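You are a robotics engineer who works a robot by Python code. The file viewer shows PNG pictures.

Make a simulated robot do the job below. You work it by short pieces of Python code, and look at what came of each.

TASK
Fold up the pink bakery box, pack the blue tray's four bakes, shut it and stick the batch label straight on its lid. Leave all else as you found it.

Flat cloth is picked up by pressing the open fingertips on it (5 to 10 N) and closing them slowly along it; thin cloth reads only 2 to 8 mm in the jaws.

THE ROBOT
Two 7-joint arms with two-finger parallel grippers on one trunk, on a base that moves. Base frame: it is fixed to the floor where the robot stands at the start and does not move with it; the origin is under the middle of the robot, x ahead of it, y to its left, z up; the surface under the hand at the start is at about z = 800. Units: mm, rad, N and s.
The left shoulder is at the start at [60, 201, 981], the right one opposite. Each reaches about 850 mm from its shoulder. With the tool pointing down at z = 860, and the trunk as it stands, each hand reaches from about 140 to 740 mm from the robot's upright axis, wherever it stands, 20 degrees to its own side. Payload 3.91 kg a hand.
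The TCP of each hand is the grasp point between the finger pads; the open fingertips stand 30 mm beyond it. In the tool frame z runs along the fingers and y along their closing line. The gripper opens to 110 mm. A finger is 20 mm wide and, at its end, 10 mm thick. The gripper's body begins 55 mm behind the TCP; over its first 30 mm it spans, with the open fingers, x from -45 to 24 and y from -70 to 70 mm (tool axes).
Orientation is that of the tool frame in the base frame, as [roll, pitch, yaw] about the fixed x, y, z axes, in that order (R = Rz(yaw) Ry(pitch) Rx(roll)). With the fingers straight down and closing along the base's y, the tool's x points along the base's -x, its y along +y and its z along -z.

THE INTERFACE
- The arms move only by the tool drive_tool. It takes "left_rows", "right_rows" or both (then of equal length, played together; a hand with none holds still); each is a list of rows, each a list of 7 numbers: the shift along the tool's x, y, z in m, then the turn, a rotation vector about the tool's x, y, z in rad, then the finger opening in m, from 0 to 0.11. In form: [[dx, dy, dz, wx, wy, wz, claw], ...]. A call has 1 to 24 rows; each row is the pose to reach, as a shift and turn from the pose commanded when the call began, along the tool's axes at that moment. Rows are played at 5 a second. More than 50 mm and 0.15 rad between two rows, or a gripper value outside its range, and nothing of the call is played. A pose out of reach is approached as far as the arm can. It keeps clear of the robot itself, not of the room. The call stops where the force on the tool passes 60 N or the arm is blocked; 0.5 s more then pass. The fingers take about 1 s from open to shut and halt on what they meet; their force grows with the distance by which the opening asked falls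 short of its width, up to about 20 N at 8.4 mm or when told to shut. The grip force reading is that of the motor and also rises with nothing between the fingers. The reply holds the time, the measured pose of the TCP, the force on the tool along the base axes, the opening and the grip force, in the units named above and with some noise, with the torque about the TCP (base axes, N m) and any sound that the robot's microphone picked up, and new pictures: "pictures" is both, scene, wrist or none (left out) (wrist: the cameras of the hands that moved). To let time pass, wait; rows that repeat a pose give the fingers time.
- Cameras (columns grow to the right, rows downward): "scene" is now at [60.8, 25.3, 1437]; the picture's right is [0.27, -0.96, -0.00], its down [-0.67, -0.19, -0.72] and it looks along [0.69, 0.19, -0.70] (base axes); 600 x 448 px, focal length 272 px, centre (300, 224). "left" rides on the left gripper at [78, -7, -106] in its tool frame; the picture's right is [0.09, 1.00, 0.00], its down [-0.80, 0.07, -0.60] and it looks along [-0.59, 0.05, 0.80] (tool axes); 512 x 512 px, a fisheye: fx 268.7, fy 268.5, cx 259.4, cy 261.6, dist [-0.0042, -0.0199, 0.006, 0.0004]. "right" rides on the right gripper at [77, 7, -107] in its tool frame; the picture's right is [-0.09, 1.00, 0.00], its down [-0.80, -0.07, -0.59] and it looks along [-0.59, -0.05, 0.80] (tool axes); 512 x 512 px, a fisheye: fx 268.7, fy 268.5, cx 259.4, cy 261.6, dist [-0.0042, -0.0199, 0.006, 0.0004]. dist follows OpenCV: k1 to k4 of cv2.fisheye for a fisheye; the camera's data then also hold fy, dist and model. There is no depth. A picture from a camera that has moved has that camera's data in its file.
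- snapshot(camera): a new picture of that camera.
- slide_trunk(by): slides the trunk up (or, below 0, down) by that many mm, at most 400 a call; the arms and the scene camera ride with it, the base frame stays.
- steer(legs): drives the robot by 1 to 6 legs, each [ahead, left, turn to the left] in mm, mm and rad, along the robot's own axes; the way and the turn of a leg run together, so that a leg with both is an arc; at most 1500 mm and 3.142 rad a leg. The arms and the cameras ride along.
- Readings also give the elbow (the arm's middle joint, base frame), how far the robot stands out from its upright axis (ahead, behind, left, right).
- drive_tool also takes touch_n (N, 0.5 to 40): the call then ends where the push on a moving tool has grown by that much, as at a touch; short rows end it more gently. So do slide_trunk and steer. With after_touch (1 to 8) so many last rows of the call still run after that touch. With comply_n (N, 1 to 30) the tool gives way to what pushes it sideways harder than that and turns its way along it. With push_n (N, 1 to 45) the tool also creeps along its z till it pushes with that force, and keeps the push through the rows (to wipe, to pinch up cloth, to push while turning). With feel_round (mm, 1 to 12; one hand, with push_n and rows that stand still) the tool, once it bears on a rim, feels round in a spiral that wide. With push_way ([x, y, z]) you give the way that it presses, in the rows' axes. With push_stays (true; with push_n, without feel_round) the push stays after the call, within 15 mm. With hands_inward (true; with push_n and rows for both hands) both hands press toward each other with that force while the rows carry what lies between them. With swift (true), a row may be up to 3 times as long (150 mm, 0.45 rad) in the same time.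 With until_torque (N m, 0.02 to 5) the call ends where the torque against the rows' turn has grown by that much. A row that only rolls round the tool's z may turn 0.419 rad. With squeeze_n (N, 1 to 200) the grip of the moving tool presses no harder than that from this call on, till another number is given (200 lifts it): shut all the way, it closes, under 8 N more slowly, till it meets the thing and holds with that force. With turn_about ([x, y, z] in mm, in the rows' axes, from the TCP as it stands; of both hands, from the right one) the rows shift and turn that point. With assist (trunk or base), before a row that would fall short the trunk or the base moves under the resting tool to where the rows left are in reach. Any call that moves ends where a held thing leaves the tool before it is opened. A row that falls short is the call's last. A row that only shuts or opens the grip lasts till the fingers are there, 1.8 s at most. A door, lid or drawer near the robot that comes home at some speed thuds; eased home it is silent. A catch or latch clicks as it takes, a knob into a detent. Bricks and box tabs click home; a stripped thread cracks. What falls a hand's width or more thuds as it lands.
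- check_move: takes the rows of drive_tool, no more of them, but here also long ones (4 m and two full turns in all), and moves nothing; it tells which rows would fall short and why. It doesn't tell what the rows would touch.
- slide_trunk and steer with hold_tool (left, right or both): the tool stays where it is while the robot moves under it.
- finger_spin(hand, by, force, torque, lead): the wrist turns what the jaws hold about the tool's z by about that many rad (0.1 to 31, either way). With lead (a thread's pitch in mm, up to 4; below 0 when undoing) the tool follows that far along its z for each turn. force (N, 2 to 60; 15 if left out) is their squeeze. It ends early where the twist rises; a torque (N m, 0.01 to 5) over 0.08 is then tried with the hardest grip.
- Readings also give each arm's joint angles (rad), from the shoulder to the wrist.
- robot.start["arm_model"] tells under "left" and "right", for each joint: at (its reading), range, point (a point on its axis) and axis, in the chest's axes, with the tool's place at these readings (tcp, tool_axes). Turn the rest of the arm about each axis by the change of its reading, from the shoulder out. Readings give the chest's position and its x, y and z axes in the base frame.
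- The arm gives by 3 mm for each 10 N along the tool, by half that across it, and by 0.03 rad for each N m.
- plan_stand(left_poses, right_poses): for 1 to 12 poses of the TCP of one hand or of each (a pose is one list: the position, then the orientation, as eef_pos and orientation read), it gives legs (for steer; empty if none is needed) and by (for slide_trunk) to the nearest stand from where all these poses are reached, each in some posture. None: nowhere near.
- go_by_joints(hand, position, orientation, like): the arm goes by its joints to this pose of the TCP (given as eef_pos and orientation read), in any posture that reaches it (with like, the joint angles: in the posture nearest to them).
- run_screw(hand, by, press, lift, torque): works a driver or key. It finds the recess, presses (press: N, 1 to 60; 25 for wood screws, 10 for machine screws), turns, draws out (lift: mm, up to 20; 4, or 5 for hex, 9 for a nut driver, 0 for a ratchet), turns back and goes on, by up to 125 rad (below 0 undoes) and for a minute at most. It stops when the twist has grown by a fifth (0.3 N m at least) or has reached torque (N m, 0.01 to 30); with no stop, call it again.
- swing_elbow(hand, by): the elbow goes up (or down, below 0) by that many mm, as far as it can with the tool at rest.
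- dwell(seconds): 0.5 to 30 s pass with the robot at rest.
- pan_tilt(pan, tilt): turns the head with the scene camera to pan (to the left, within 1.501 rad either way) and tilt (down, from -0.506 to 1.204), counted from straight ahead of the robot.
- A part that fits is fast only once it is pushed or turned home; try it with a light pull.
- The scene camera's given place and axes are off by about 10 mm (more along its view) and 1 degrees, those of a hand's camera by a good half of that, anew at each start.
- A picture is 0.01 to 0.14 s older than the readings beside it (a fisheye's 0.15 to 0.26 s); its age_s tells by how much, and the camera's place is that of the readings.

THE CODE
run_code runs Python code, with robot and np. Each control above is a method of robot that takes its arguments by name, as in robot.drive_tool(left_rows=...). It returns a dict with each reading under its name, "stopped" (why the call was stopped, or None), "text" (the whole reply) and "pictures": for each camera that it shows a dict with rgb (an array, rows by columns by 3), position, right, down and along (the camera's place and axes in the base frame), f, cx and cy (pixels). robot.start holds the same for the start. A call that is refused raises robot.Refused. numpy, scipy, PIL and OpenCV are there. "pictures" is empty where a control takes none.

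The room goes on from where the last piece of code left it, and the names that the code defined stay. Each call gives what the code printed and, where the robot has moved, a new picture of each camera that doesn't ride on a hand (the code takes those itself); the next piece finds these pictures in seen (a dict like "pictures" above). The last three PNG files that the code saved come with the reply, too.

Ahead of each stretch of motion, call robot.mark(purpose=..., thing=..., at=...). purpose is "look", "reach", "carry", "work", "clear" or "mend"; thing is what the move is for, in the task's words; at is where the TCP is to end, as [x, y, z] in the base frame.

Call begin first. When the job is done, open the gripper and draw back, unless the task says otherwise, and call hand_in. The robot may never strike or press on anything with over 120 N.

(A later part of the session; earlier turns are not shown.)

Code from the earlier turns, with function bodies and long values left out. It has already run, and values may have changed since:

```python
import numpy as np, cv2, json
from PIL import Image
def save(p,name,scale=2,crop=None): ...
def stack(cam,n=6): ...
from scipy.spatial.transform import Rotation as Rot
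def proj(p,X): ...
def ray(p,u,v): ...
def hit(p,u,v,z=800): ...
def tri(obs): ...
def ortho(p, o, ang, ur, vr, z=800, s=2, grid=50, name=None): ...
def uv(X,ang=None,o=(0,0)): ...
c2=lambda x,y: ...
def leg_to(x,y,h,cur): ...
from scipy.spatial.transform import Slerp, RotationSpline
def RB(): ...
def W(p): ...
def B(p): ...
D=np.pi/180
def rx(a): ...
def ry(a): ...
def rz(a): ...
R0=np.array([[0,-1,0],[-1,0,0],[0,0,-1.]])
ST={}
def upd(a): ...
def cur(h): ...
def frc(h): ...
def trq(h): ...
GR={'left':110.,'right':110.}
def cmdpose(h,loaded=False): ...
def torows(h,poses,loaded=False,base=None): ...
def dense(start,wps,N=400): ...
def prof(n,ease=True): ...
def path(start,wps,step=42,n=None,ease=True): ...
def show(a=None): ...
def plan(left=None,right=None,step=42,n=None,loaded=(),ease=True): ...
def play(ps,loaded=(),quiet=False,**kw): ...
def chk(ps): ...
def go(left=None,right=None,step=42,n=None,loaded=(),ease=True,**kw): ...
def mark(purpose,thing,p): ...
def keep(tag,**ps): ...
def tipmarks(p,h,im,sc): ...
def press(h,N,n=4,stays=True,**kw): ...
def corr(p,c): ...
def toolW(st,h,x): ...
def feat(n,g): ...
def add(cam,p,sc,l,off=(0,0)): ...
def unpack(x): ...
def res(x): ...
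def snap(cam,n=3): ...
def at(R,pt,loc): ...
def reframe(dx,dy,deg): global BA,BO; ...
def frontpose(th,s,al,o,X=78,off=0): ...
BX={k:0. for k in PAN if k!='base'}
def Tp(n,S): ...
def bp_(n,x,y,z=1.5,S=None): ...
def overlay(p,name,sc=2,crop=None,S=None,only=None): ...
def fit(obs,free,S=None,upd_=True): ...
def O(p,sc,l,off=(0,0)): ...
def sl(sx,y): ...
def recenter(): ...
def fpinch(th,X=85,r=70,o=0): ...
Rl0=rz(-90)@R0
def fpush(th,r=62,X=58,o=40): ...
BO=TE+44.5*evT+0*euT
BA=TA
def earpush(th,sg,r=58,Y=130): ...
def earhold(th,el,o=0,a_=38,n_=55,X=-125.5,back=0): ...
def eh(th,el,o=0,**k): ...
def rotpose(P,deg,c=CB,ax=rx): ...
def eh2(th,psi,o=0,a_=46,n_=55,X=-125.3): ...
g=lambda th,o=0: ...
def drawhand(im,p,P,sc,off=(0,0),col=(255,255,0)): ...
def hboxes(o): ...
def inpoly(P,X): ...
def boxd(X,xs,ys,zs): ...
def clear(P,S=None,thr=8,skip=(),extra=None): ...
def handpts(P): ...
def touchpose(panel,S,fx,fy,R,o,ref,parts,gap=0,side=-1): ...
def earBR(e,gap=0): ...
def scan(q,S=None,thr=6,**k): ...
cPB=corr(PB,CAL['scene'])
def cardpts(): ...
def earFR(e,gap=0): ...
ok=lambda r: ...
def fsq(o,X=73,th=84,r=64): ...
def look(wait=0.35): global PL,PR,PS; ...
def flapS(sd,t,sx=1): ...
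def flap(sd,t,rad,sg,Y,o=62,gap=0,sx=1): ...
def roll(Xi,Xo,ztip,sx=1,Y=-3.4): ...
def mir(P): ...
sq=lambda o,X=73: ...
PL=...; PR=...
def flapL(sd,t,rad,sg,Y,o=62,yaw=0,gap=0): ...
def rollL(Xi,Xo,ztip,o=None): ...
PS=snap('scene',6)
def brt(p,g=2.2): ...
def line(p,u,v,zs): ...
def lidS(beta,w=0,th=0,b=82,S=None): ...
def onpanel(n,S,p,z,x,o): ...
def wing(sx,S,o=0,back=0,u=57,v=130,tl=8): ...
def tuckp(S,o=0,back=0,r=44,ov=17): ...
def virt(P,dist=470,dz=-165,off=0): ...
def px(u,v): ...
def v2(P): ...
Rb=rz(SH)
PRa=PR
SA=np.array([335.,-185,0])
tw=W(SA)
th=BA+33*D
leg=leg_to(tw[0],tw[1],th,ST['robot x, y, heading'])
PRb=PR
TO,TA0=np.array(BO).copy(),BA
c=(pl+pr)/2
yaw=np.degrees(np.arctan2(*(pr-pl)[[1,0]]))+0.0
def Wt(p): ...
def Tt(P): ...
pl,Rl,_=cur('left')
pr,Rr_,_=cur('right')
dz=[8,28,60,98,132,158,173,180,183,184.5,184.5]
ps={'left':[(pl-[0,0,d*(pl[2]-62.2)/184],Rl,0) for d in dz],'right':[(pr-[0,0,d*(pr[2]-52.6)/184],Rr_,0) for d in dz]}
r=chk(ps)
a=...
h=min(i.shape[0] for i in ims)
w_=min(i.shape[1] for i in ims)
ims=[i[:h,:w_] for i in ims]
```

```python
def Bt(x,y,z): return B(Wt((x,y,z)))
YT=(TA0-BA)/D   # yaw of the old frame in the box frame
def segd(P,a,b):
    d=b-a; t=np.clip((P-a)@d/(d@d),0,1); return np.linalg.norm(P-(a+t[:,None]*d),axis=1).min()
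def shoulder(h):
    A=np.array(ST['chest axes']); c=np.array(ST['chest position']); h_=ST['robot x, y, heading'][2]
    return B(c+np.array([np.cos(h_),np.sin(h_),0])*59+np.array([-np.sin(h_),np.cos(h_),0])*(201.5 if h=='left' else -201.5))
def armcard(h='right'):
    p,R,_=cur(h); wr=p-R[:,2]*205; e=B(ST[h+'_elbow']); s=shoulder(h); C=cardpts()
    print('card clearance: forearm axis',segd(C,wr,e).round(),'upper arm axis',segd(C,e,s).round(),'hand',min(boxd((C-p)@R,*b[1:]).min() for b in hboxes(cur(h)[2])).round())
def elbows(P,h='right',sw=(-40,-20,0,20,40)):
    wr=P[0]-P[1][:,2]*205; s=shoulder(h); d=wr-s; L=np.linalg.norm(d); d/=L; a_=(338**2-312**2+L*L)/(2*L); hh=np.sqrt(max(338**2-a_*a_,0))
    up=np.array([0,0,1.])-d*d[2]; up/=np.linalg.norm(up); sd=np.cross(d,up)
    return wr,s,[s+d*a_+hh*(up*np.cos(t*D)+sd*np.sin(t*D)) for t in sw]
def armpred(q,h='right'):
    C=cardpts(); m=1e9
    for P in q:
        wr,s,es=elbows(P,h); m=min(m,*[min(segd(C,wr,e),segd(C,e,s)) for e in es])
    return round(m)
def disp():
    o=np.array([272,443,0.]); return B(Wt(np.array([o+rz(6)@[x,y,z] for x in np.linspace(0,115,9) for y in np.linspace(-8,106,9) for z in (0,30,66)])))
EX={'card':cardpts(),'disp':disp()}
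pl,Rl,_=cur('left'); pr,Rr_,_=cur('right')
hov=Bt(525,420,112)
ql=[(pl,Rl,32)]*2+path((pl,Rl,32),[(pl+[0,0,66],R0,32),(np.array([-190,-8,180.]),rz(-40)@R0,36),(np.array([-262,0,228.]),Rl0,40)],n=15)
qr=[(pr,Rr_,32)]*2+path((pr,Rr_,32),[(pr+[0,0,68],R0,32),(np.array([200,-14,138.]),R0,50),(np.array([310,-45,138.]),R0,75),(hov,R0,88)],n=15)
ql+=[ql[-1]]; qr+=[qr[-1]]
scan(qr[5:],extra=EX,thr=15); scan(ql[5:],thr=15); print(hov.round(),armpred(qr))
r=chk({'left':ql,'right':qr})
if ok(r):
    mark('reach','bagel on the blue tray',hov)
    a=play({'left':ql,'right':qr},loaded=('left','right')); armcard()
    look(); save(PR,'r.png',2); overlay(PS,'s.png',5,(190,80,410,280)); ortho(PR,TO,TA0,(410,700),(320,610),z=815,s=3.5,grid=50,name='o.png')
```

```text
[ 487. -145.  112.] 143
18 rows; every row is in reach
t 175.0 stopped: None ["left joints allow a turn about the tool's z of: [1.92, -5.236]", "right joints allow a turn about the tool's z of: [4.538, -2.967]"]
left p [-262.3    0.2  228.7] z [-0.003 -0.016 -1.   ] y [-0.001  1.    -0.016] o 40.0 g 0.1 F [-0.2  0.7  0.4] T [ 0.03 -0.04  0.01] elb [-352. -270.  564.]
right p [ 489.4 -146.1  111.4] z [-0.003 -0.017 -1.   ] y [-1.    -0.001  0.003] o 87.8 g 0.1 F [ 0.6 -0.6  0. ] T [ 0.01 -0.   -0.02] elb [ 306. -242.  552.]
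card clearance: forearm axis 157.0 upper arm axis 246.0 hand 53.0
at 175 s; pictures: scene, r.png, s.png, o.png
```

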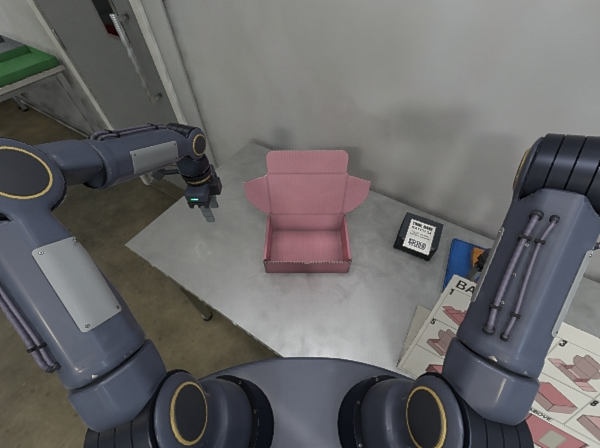

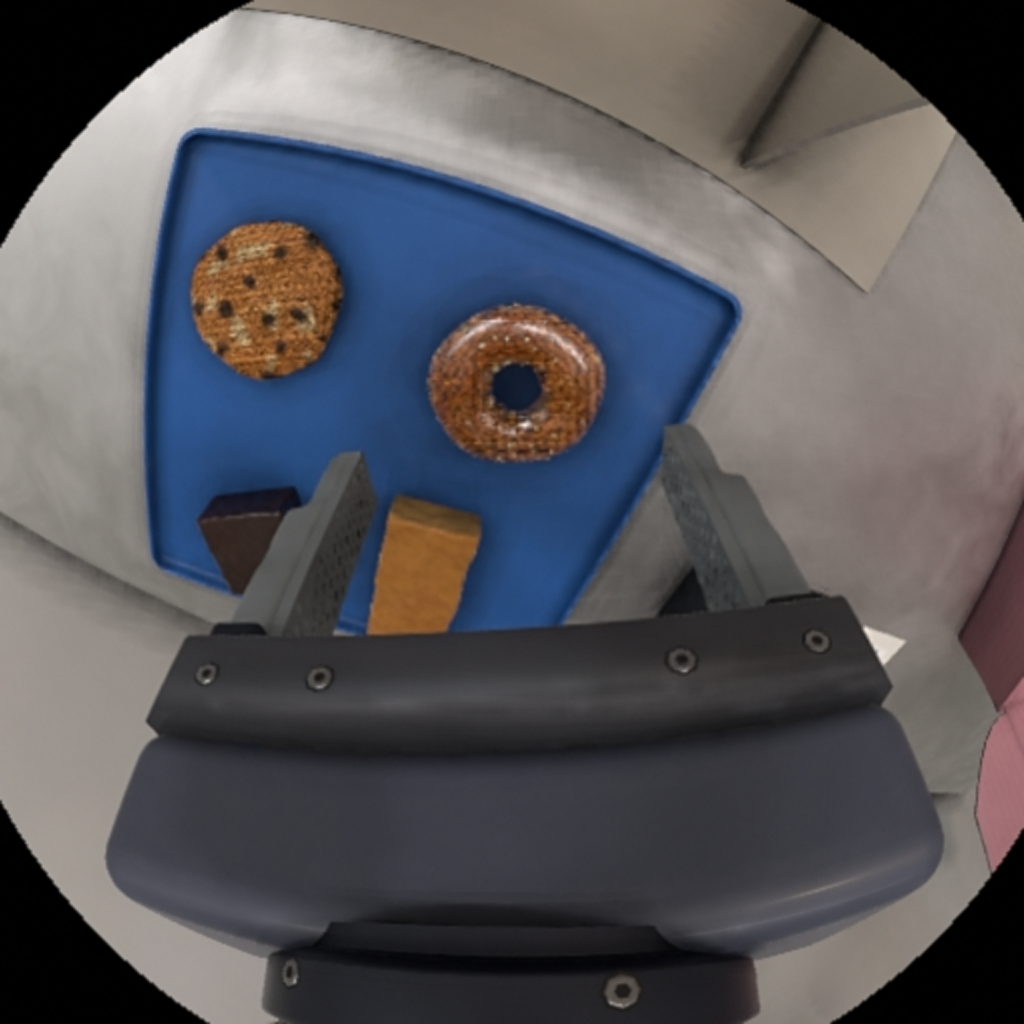

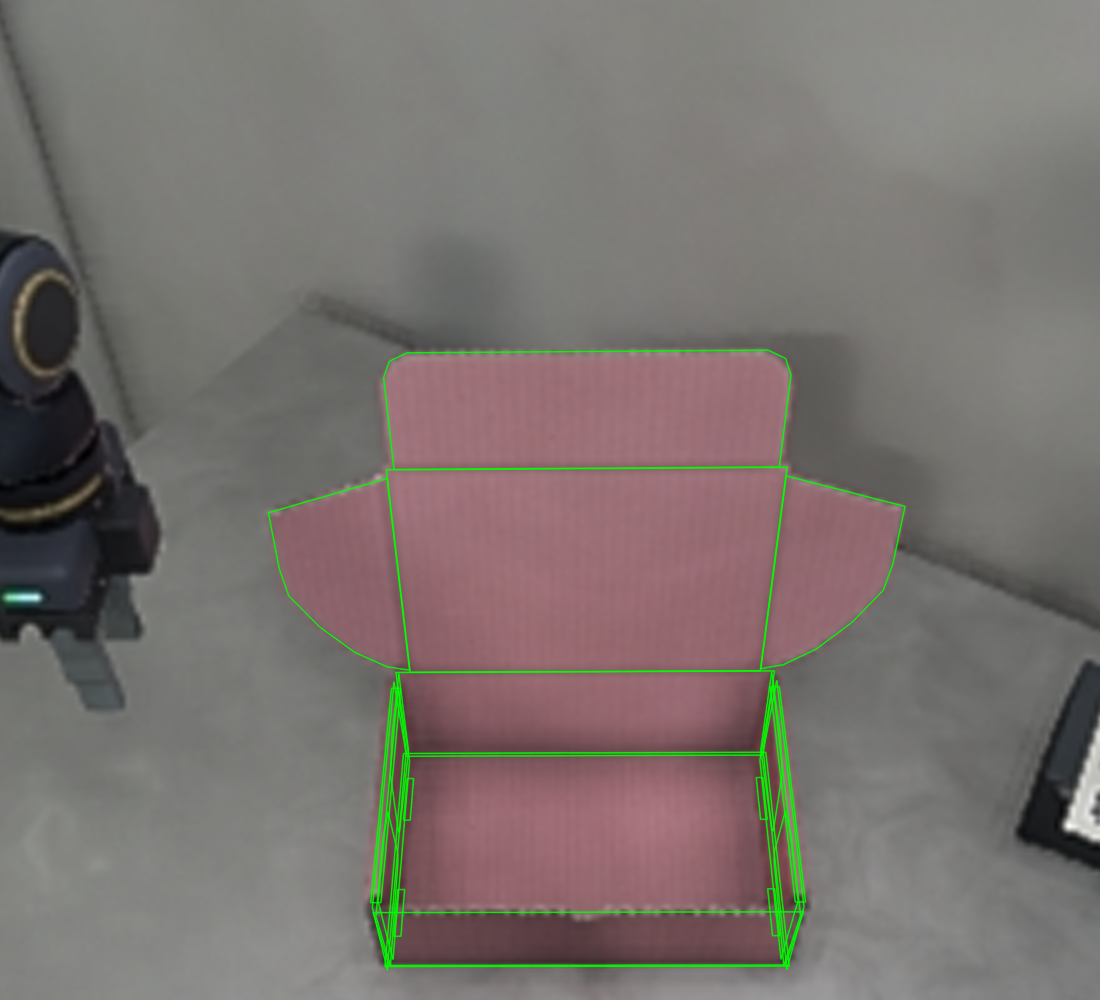

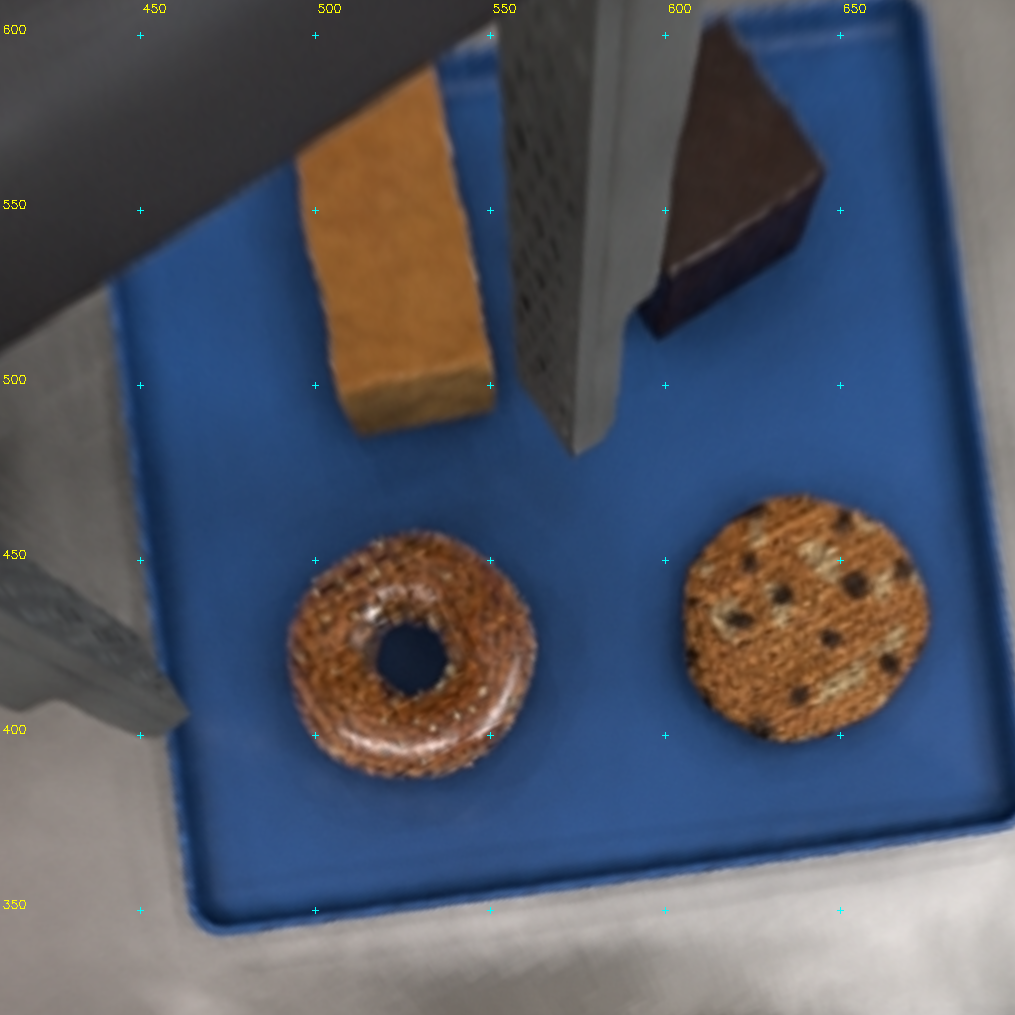

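```python
PRc=PR
def pick(g,R,o,name,hover=None,sq=8):
    st=cmdpose('right')
    w=([hover] if hover else [])+[(g+[0,0,38],R,o),(g,R,o)]
    q=path(st,w,step=34); q+=[q[-1]]
    scan(q,extra=EX,thr=12,skip=()); r=chk({'right':q})
    if not ok(r): return None
    mark('reach',name,g); a=play({'right':q},quiet=True)
    if a['stopped']: show(a); return None
    a=upd(robot.drive_tool(right_rows=[[0,0,0,0,0,0,0]],squeeze_n=sq)); GR['right']=0; show(a); return a
gB=Bt(527.5,423,37.5)
a=pick(gB,R0,86,'bagel on the blue tray'); armcard()
look(); save(PR,'r.png',2)
```

```text
2 [ 491. -144.   38.] ['table:tip-:8', 'table:tip+:8']
3 [ 491. -144.   38.] ['table:tip-:8', 'table:tip+:8']
4 rows; every row is in reach
t 178.1 stopped: None ["right joints allow a turn about the tool's z of: [4.538, -2.967]"]
left p [-263.3    0.3  228.4] z [-0.003 -0.016 -1.   ] y [-0.001  1.    -0.016] o 40.0 g 0.1 F [0.5 0.2 0. ] T [ 0.04  0.05 -0.02] elb [-353. -269.  562.]
right p [ 489.2 -144.2   38.5] z [ 0.001  0.005 -1.   ] y [-1.    -0.001 -0.001] o 68.7 g 6.6 F [ 0.  -0.8  0. ] T [0.01 0.01 0.03] elb [ 336. -221.  504.]
card clearance: forearm axis 124.0 upper arm axis 213.0 hand 89.0
at 178 s; pictures: scene, r.png
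```

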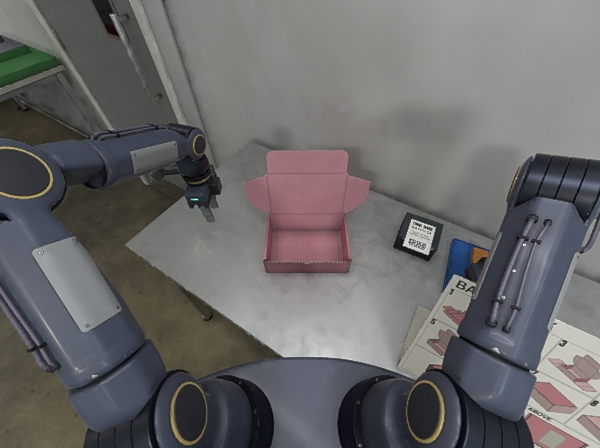

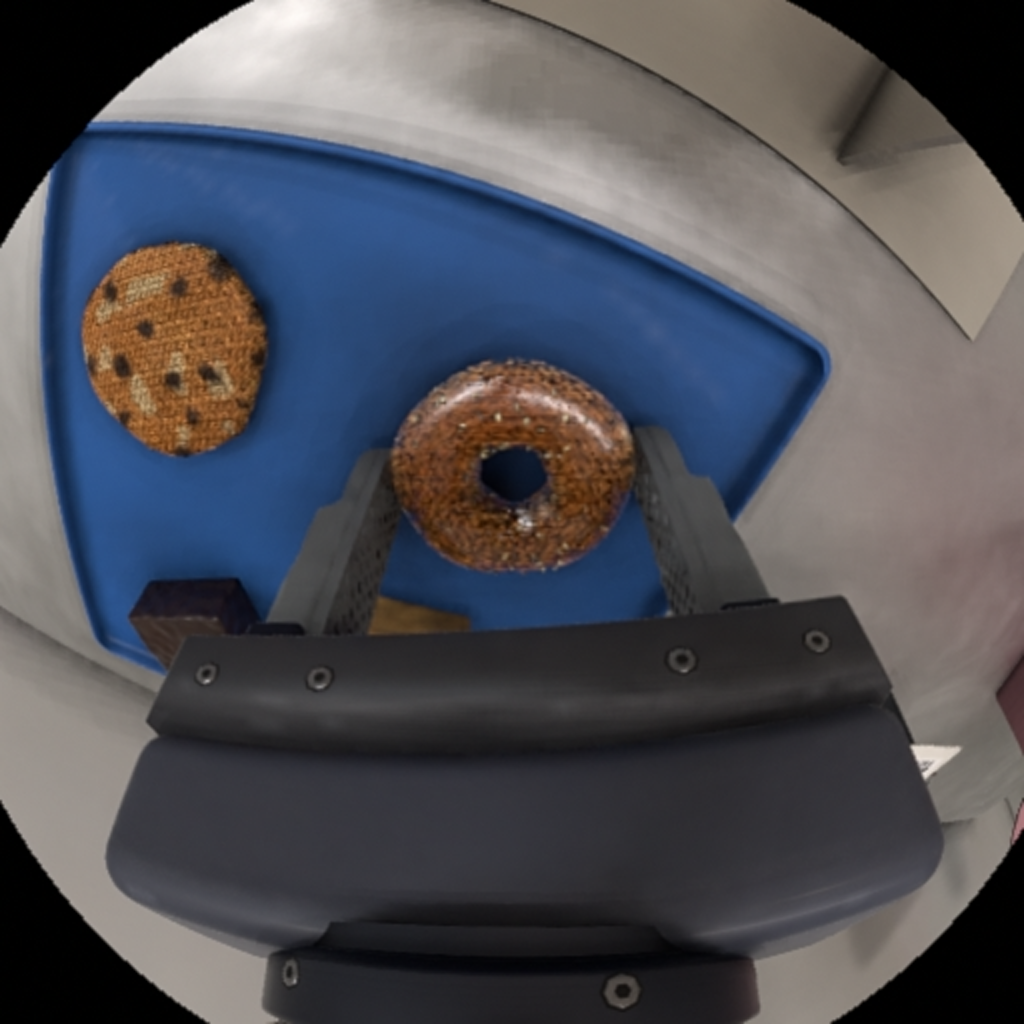

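```python
PRd=PR
for a_,b_ in (((249,281),(145,328)),((225,309),(121,364)),((268,319),(173,380)),((297,315),(208,374)),((280,252),(178,286))): print(Tt(tri([(PRc,a_[0]/2,a_[1]/2),(PRd,b_[0]/2,b_[1]/2)])).round(1))
e=np.array([B(hit(PR,u/2,v/2,817)) for u,v in ((514,360),(514,573),(392,465),(636,465))]); print('bagel',e.mean(0).round(1),cur('right')[0])
def carry(dst,R,name,o=0,via=()):
    p,Rc,_=cmdpose('right'); Rm=Slerp([0,1],Rot.from_matrix([Rc,R]))
    w=[(p+[0,0,40],Rc,o),*via,(np.array([310,-42,140.]),Rm(.35).as_matrix(),o),(np.array([max(160,dst[0]+70),dst[1]*.3-12,138.]),Rm(.85).as_matrix(),o),(np.array([dst[0]+14,dst[1]-3,120.]),R,o),(np.array([dst[0],dst[1],82.]),R,o),(np.array([dst[0],dst[1],dst[2]+8]),R,o)]
    q=path((p,Rc,o),w,step=46); q+=[(np.array(dst,float)+[0,0,2],R,o),(np.array(dst,float),R,o),(np.array(dst,float),R,o)]
    oo=cur('right')[2]; scan([(a_,b_,oo) for a_,b_,_ in q[2:]],extra=EX,thr=7); print('arm',armpred(q)); r=chk({'right':q})
    if not ok(r): return None
    mark('carry',name,dst); return play({'right':q})
a=carry((-57,40,38.6),R0,'bagel into the box',via=[(np.array([455,-112,122.]),R0,0)])
look(); overlay(PR,'r.png',2); save(PS,'s.png',5,(190,80,410,280))
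```

```text
[650.5 429.9   8. ]
[658.  445.8   8.1]
[635.5 442.3   9.2]
[623.6 435.8   8.4]
[641.2 413.    8. ]
bagel [ 489.4 -147.2   17. ] [ 489.19759574 -144.24631453   38.5       ]
19 [-57.  40.  39.] ['base:tip+:6']
20 [-57.  40.  39.] ['base:tip+:6']
arm 113
23 rows; every row is in reach
t 179.8 stopped: stopped in row 7 (right hand): the held thing left the tool; the commanded pose is now the measured one ["right joints allow a turn about the tool's z of: [4.189, -3.142]", 'stopped in row 7 (right hand): the held thing left the tool; the commanded pose is now the measured one']
left p [-263.2    0.1  228.6] z [-0.003 -0.015 -1.   ] y [-0.001  1.    -0.015] o 40.0 g 0.1 F [0.3 0.6 0.6] T [ 0.    0.02 -0.03] elb [-353. -267.  568.]
right p [391.4 -75.1 136.5] z [ 0.004  0.001 -1.   ] y [-1.     0.002 -0.004] o 48.7 g 0.0 F [-0.2 -0.5 -0.3] T [ 0.02  0.01 -0.01] elb [ 236. -225.  567.]
at 182 s; pictures: scene, r.png, s.png
```

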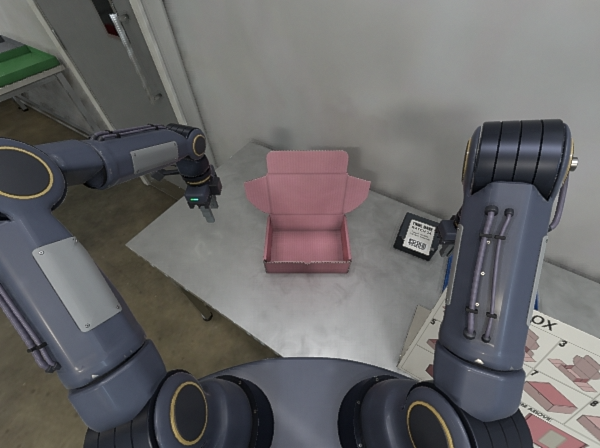

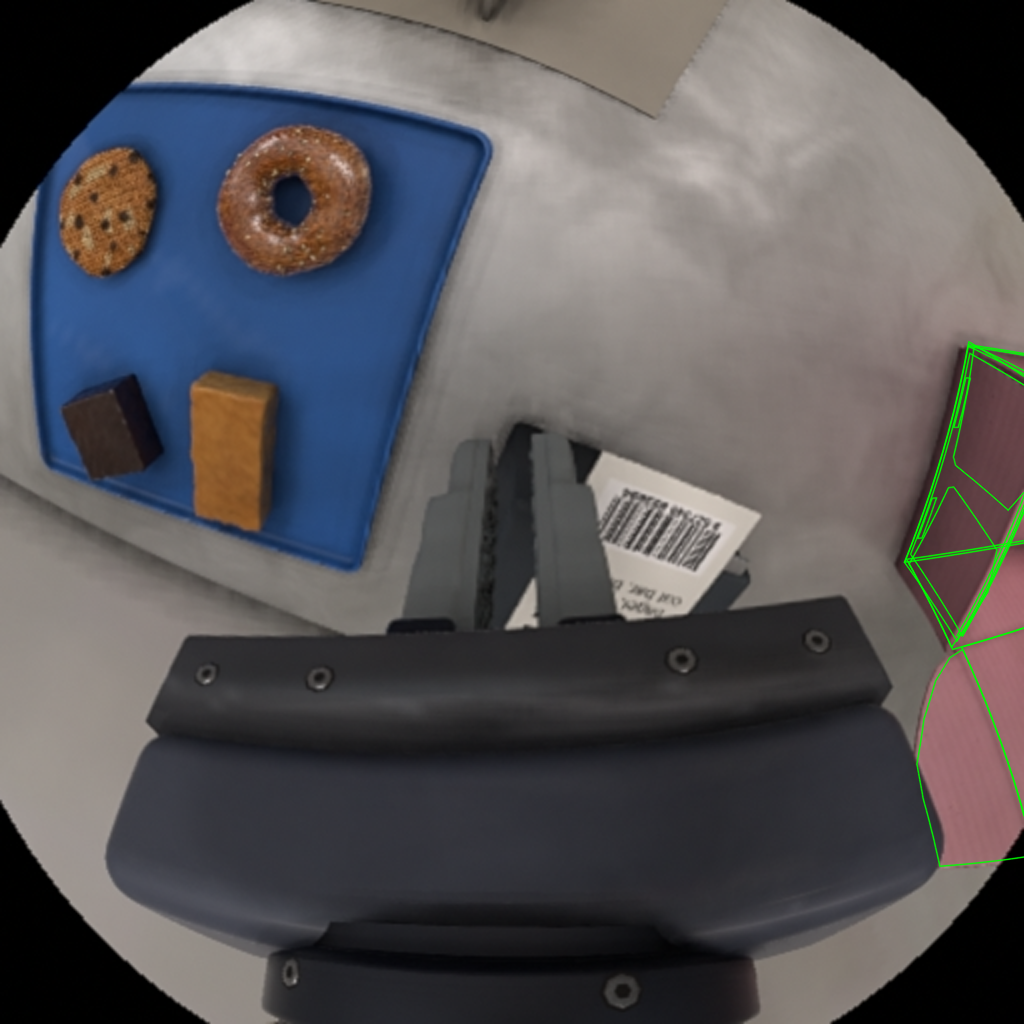

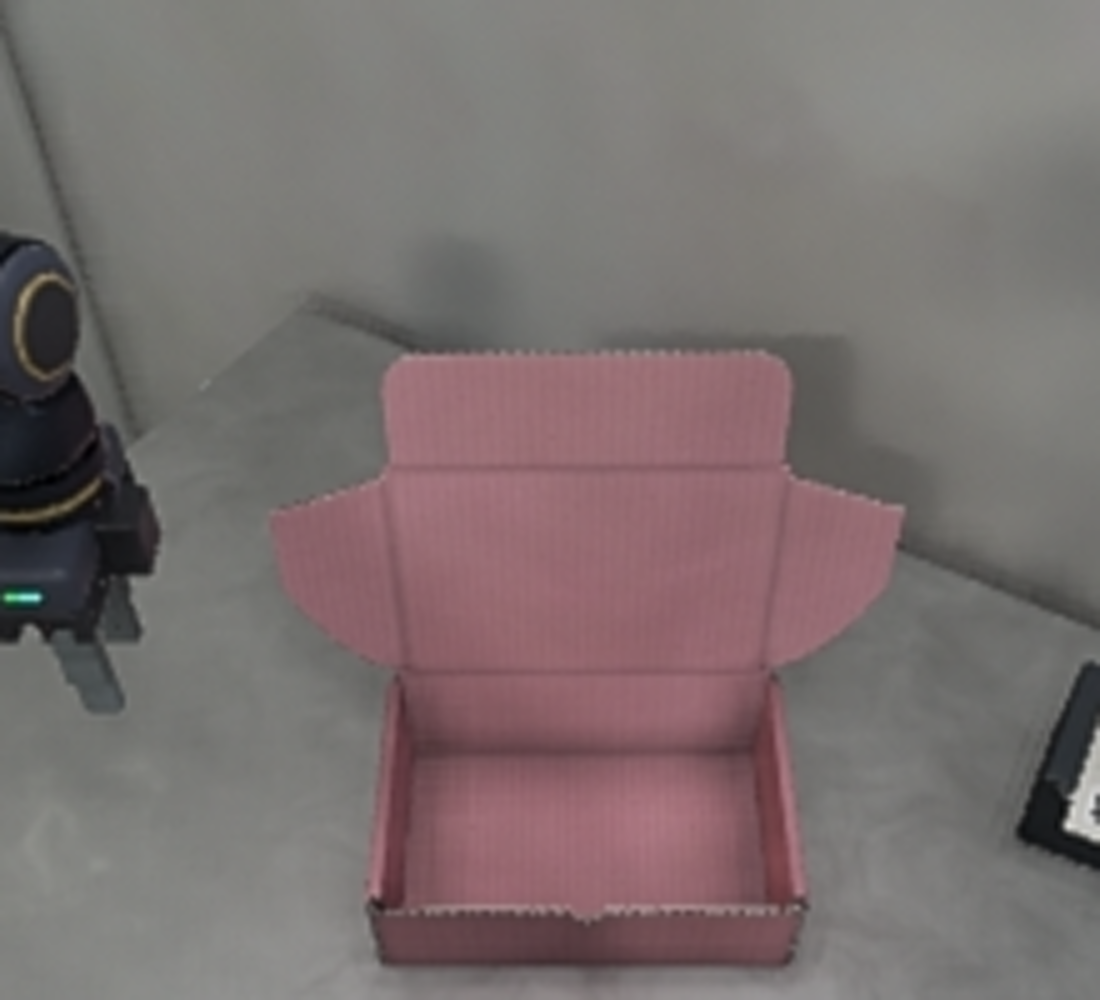

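```python
PRe=PR
for a_,b_ in (((249,281),(98,199)),((225,309),(81,223)),((268,319),(105,225)),((297,315),(124,217)),((280,252),(118,168))): print('chip',Tt(tri([(PRc,a_[0]/2,a_[1]/2),(PRe,b_[0]/2,b_[1]/2)])).round(1))
save(PRe,'r.png',5,(10,40,260,300)); save(PRc,'r1.png',5,(80,140,330,330))
ortho(PRe,TO,TA0,(440,700),(340,610),z=813,s=4,grid=50,name='o.png')
```

```text
chip [652.9 432.4   2.3]
chip [658.5 446.8   6.8]
chip [635.3 442.   10.8]
chip [623.4 435.3  10.1]
chip [642.2 413.4   4.7]
at 182 s; pictures: r.png, r1.png, o.png
```

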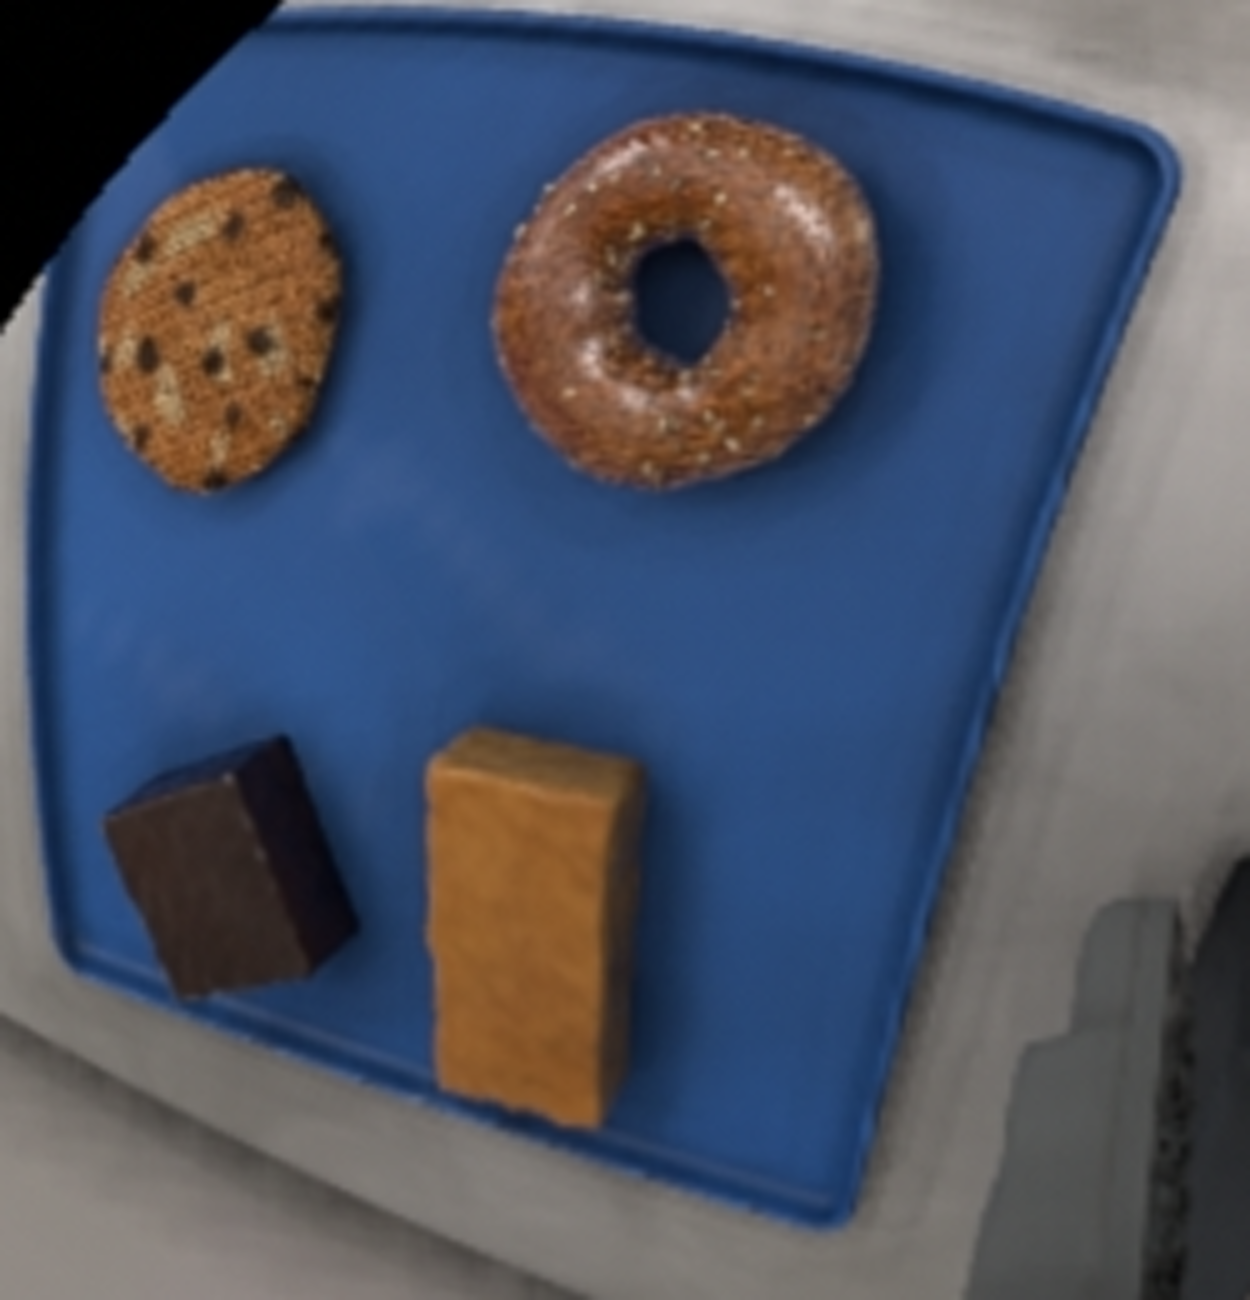

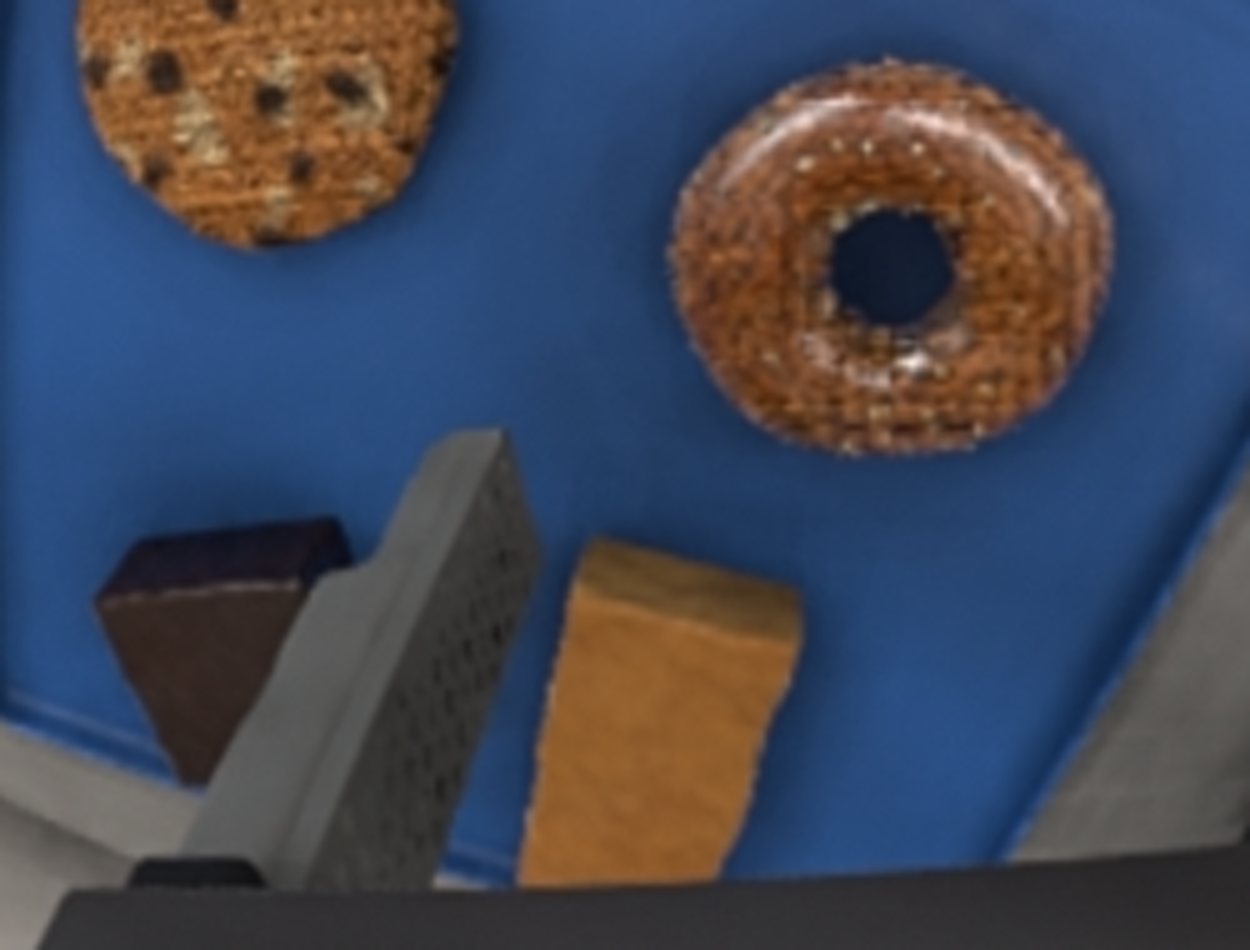

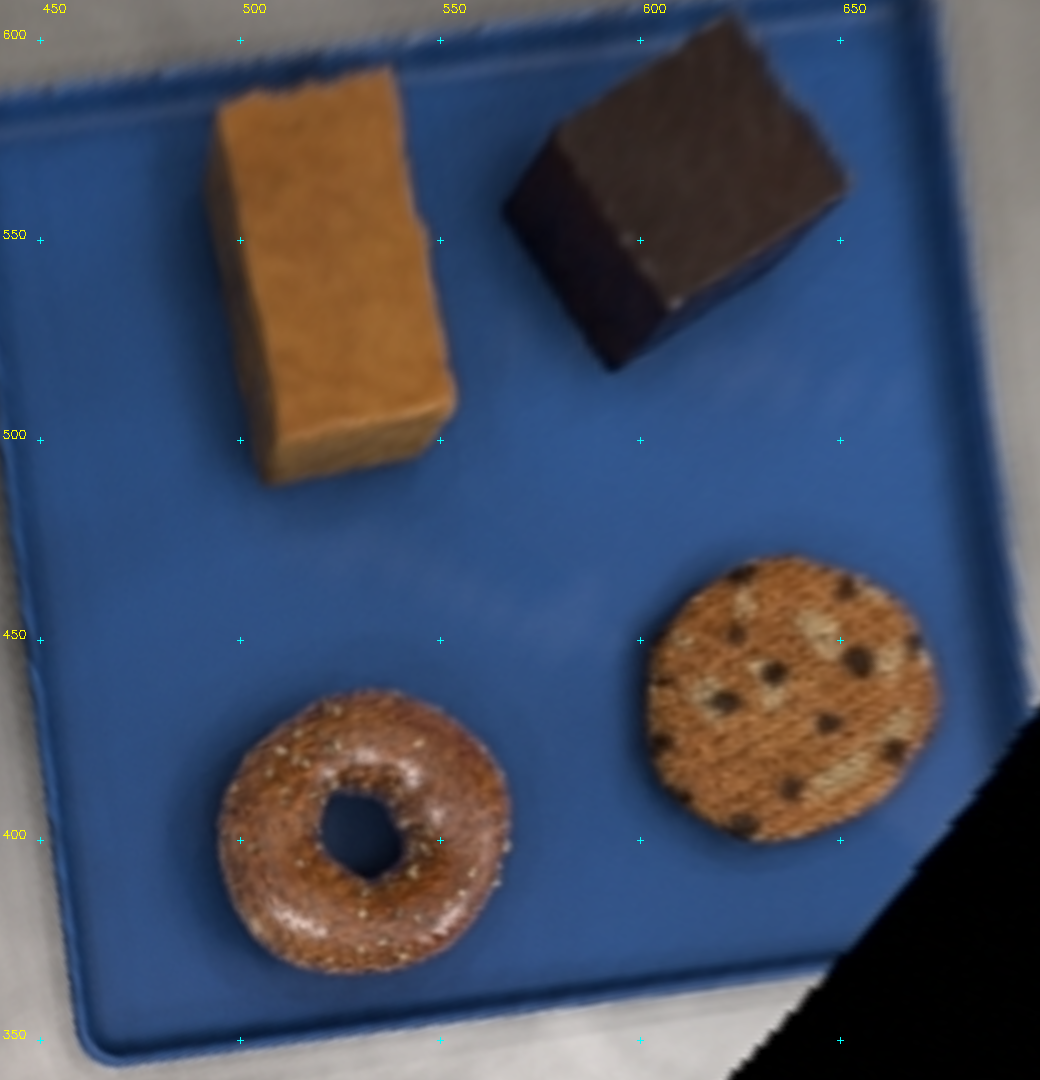

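```python
def patch(p,c,z,s=6,R=40):
    return ortho(p,TO,TA0,(c[0]-R,c[0]+R),(c[1]-R,c[1]+R),z=800+z,s=s,grid=0)
# centres at the level of the top of the ring
def cen(p,c15,z0,z):
    o=Tt(p['position']); q=np.array([*c15,z0]); return (o+(q-o)*(z-o[2])/(z0-o[2]))[:2]
A1=patch(PRc,cen(PRc,(527.7,423),15,15),15); A0=patch(PRd,Tt(W((489.4,-147.2,17)))[:2],15); A2=patch(PRe,(531,402),13)
Image.fromarray(np.hstack([A1[:480,:480],A0[:480,:480],A2[:480,:480]])).save('o.png')
def hp(A):
    g=cv2.cvtColor(A[:480,:480],cv2.COLOR_RGB2GRAY).astype(np.float32); return cv2.GaussianBlur(g,(0,0),4)-cv2.GaussianBlur(g,(0,0),14)
yy,xx=np.mgrid[:480,:480]; rr=np.hypot(xx-240,yy-240)/6; M=((rr>15)&(rr<29)).astype(np.float32)
def best(A,Bm):
    a=hp(A); b=np.pad(hp(Bm),40); out=[]
    for ang in range(0,360,3):
        r_=cv2.warpAffine(a,cv2.getRotationMatrix2D((240,240),ang,1),(480,480)); c=cv2.matchTemplate(b,r_,cv2.TM_CCORR_NORMED,mask=M); out.append((round(float(c.max()),2),ang))
    return sorted(out)[::-1][:5],np.median([o[0] for o in out])
print(best(A1,A0)); print(best(A0,A2)); print(best(A0[:480,:480][:,::-1].copy(),A2))
for nm,a_,b_ in (('brownie top R',(97,603),(107,825)),('brownie bottom front',(335,518),(285,735)),('bar bottom FR',(597,540),(478,729)),('bar bottom FL',(800,592),(641,765)),('bar top FL',(795,648),(612,800)),('bar top FR',(575,580),(430,765))):
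    print(nm,Tt(tri([(PRc,80+a_[0]/5,140+a_[1]/5),(PRe,10+b_[0]/5,40+b_[1]/5)])).round(1))
for a_,b_ in (((249,281),(185,292)),((225,309),(147,353)),((268,319),(213,360)),((297,315),(261,342)),((280,252),(234,227))): print('chip',Tt(tri([(PRc,a_[0]/2,a_[1]/2),(PRe,10+b_[0]/5,40+b_[1]/5)])).round(1))
```

```text
([(0.62, 0), (0.59, 357), (0.57, 3), (0.53, 354), (0.5, 6)], np.float64(0.16))
([(0.38, 351), (0.37, 348), (0.35, 345), (0.34, 354), (0.32, 342)], np.float64(0.19))
([(0.3, 18), (0.3, 15), (0.3, 12), (0.3, 9), (0.29, 30)], np.float64(0.18))
brownie top R [642.6 555.5  21.2]
brownie bottom front [600.5 524.4   1.5]
bar bottom FR [549.2 503.6   0.5]
bar bottom FL [509.1 494.1   3.2]
bar top FL [508.4 495.   19.5]
bar top FR [550.9 504.4  16.9]
chip [649.7 429.4  10.2]
chip [656.3 444.6  11.6]
chip [635.1 441.6  11.2]
chip [623.5 435.3   9.7]
chip [640.9 413.3   9. ]
at 182 s; pictures: o.png
```

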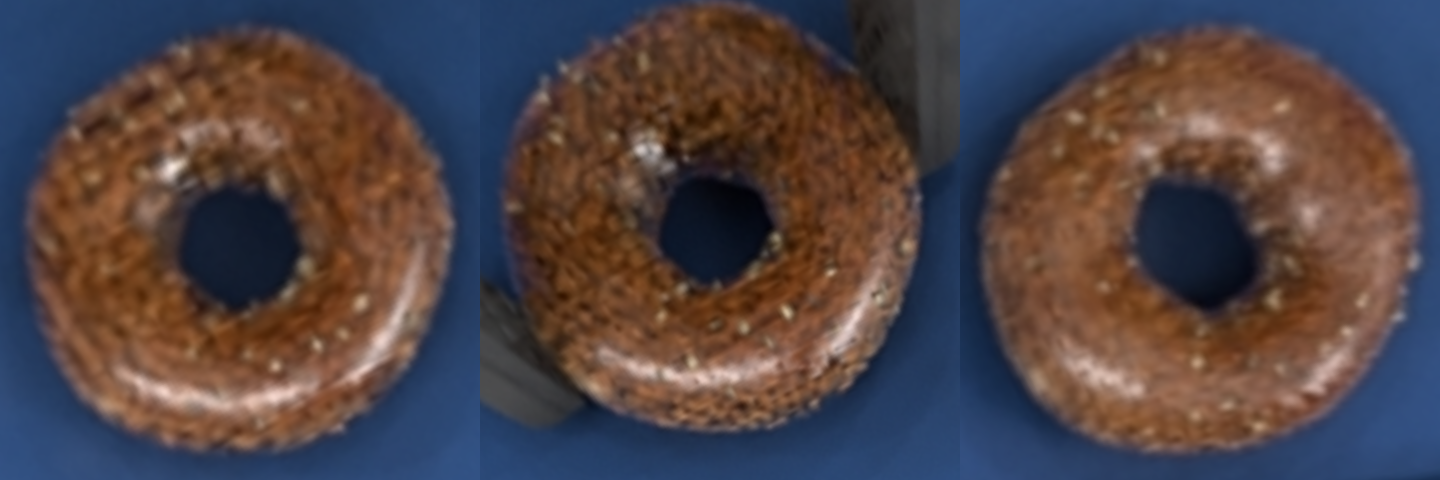

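```python
gB=Bt(531,402,33.6); print(gB)
GR['right']=10
a=pick(gB,R0,86,'bagel on the blue tray',hover=(Bt(500,412,106),R0,86),sq=13); armcard()
look(); save(PR,'r.png',2)
e=ortho(PR,BO,BA,(gB[0]-60,gB[0]+60),(gB[1]-60,gB[1]+60),z=813,s=6,grid=10,name='o.png')
```

```text
[ 482.044784  -163.6431108   33.6      ]
6 [ 482. -164.   34.] ['table:tip-:4', 'table:tip+:4']
7 [ 482. -164.   34.] ['table:tip-:4', 'table:tip+:4']
8 rows; every row is in reach
t 185.3 stopped: None ["right joints allow a turn about the tool's z of: [4.538, -2.967]"]
left p [-263.5    0.3  228.3] z [-0.003 -0.016 -1.   ] y [-0.001  1.    -0.016] o 40.0 g 0.0 F [-0.3  0.5 -0.1] T [ 0.01 -0.    0.  ] elb [-353. -267.  568.]
right p [ 483.4 -165.2   34.1] z [ 0.002  0.    -1.   ] y [-1.    -0.007 -0.002] o 66.7 g 10.8 F [1.4 0.2 5.4] T [0.03 0.18 0.04] elb [ 339. -221.  511.]
card clearance: forearm axis 110.0 upper arm axis 217.0 hand 71.0
Traceback (most recent call last):
  File "code102", line 6, in <module>
    e=ortho(PR,BO,BA,(gB[0]-60,gB[0]+60),(gB[1]-60,gB[1]+60),z=813,s=6,grid=10,name='o.png')
  File "code4", line 34, in ortho
    for u in range(int(np.ceil(ur[0]/grid))*grid,ur[1],grid):
             ~~~~~^^^^^^^^^^^^^^^^^^^^^^^^^^^^^^^^^^^^^^^^^^
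TypeError: 'numpy.float64' object cannot be interpreted as an integer
at 185 s; pictures: scene, r.png
```

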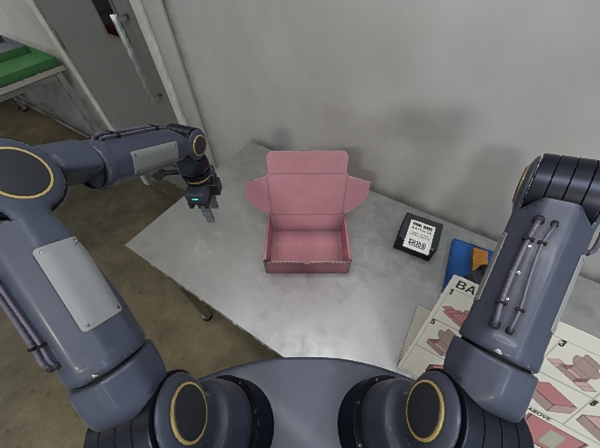

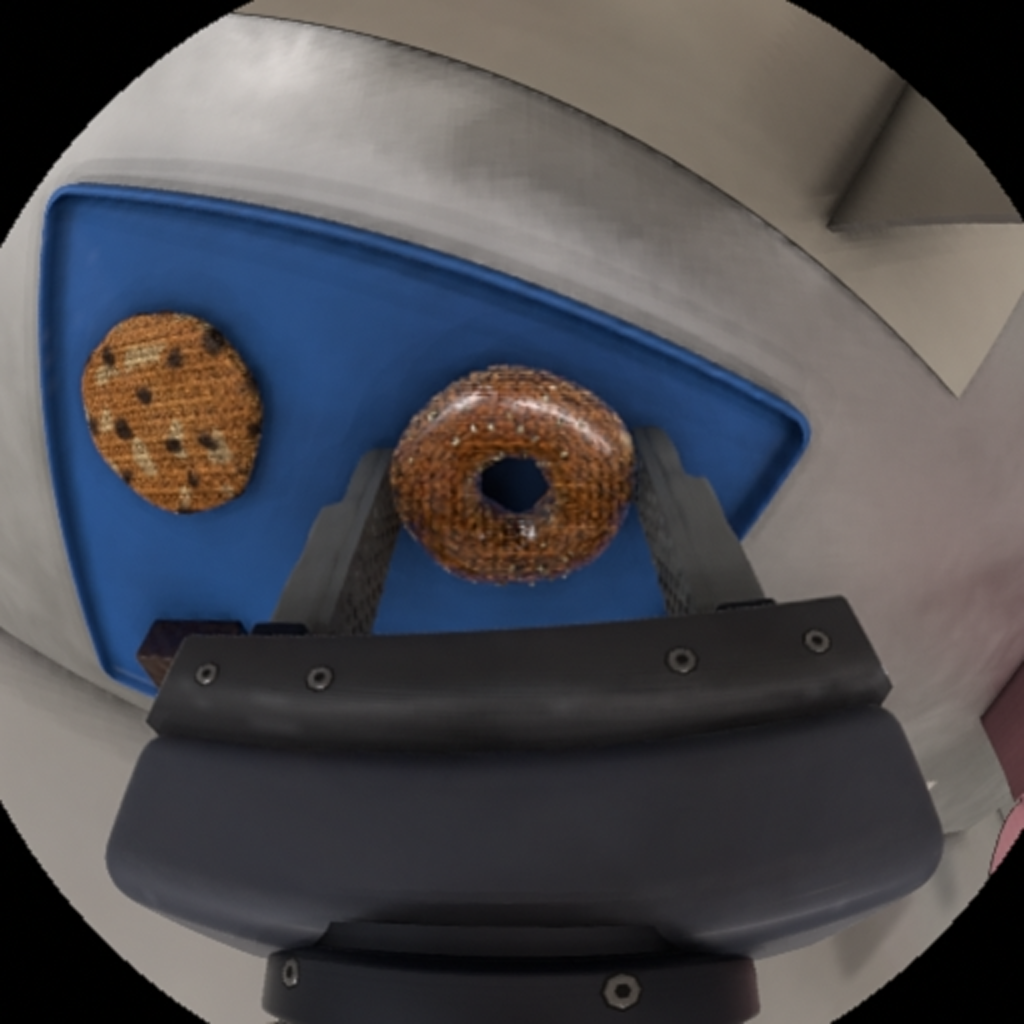

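```python
e=np.array([B(hit(PR,u/2,v/2,814)) for u,v in ((512,365),(512,585),(391,478),(635,470))]); print('bagel',e.round(1),e.mean(0).round(1),cur('right')[0])
PRf=PR
p,Rc,_=cur('right')
mark('carry','bagel into the box',p+[0,0,20])
a=play({'right':[(p+[0,0,d],R0,0) for d in (3,10,20,20)]},loaded=('right',))
look(); save(PR,'r.png',2)
```

```text
bagel [[ 479.7 -196.5   14. ]
 [ 486.5 -123.7   14. ]
 [ 516.8 -166.9   14. ]
 [ 448.4 -163.6   14. ]] [ 482.8 -162.6   14. ] [ 483.39121304 -165.22406274   34.1       ]
t 186.3 stopped: None ["right joints allow a turn about the tool's z of: [4.538, -2.967]"]
left p [-263.6    0.1  228.6] z [-0.003 -0.016 -1.   ] y [-0.001  1.    -0.016] o 40.0 g 0.0 F [-0.5 -0.5  0.5] T [-0.   -0.01 -0.02] elb [-353. -267.  568.]
right p [ 482.5 -162.7   54.5] z [-0.009  0.001 -1.   ] y [-1.     0.001  0.009] o 66.7 g 10.7 F [-0.2  0.5 -0.2] T [ 0.    0.   -0.02] elb [ 332. -226.  524.]
at 186 s; pictures: scene, r.png
```

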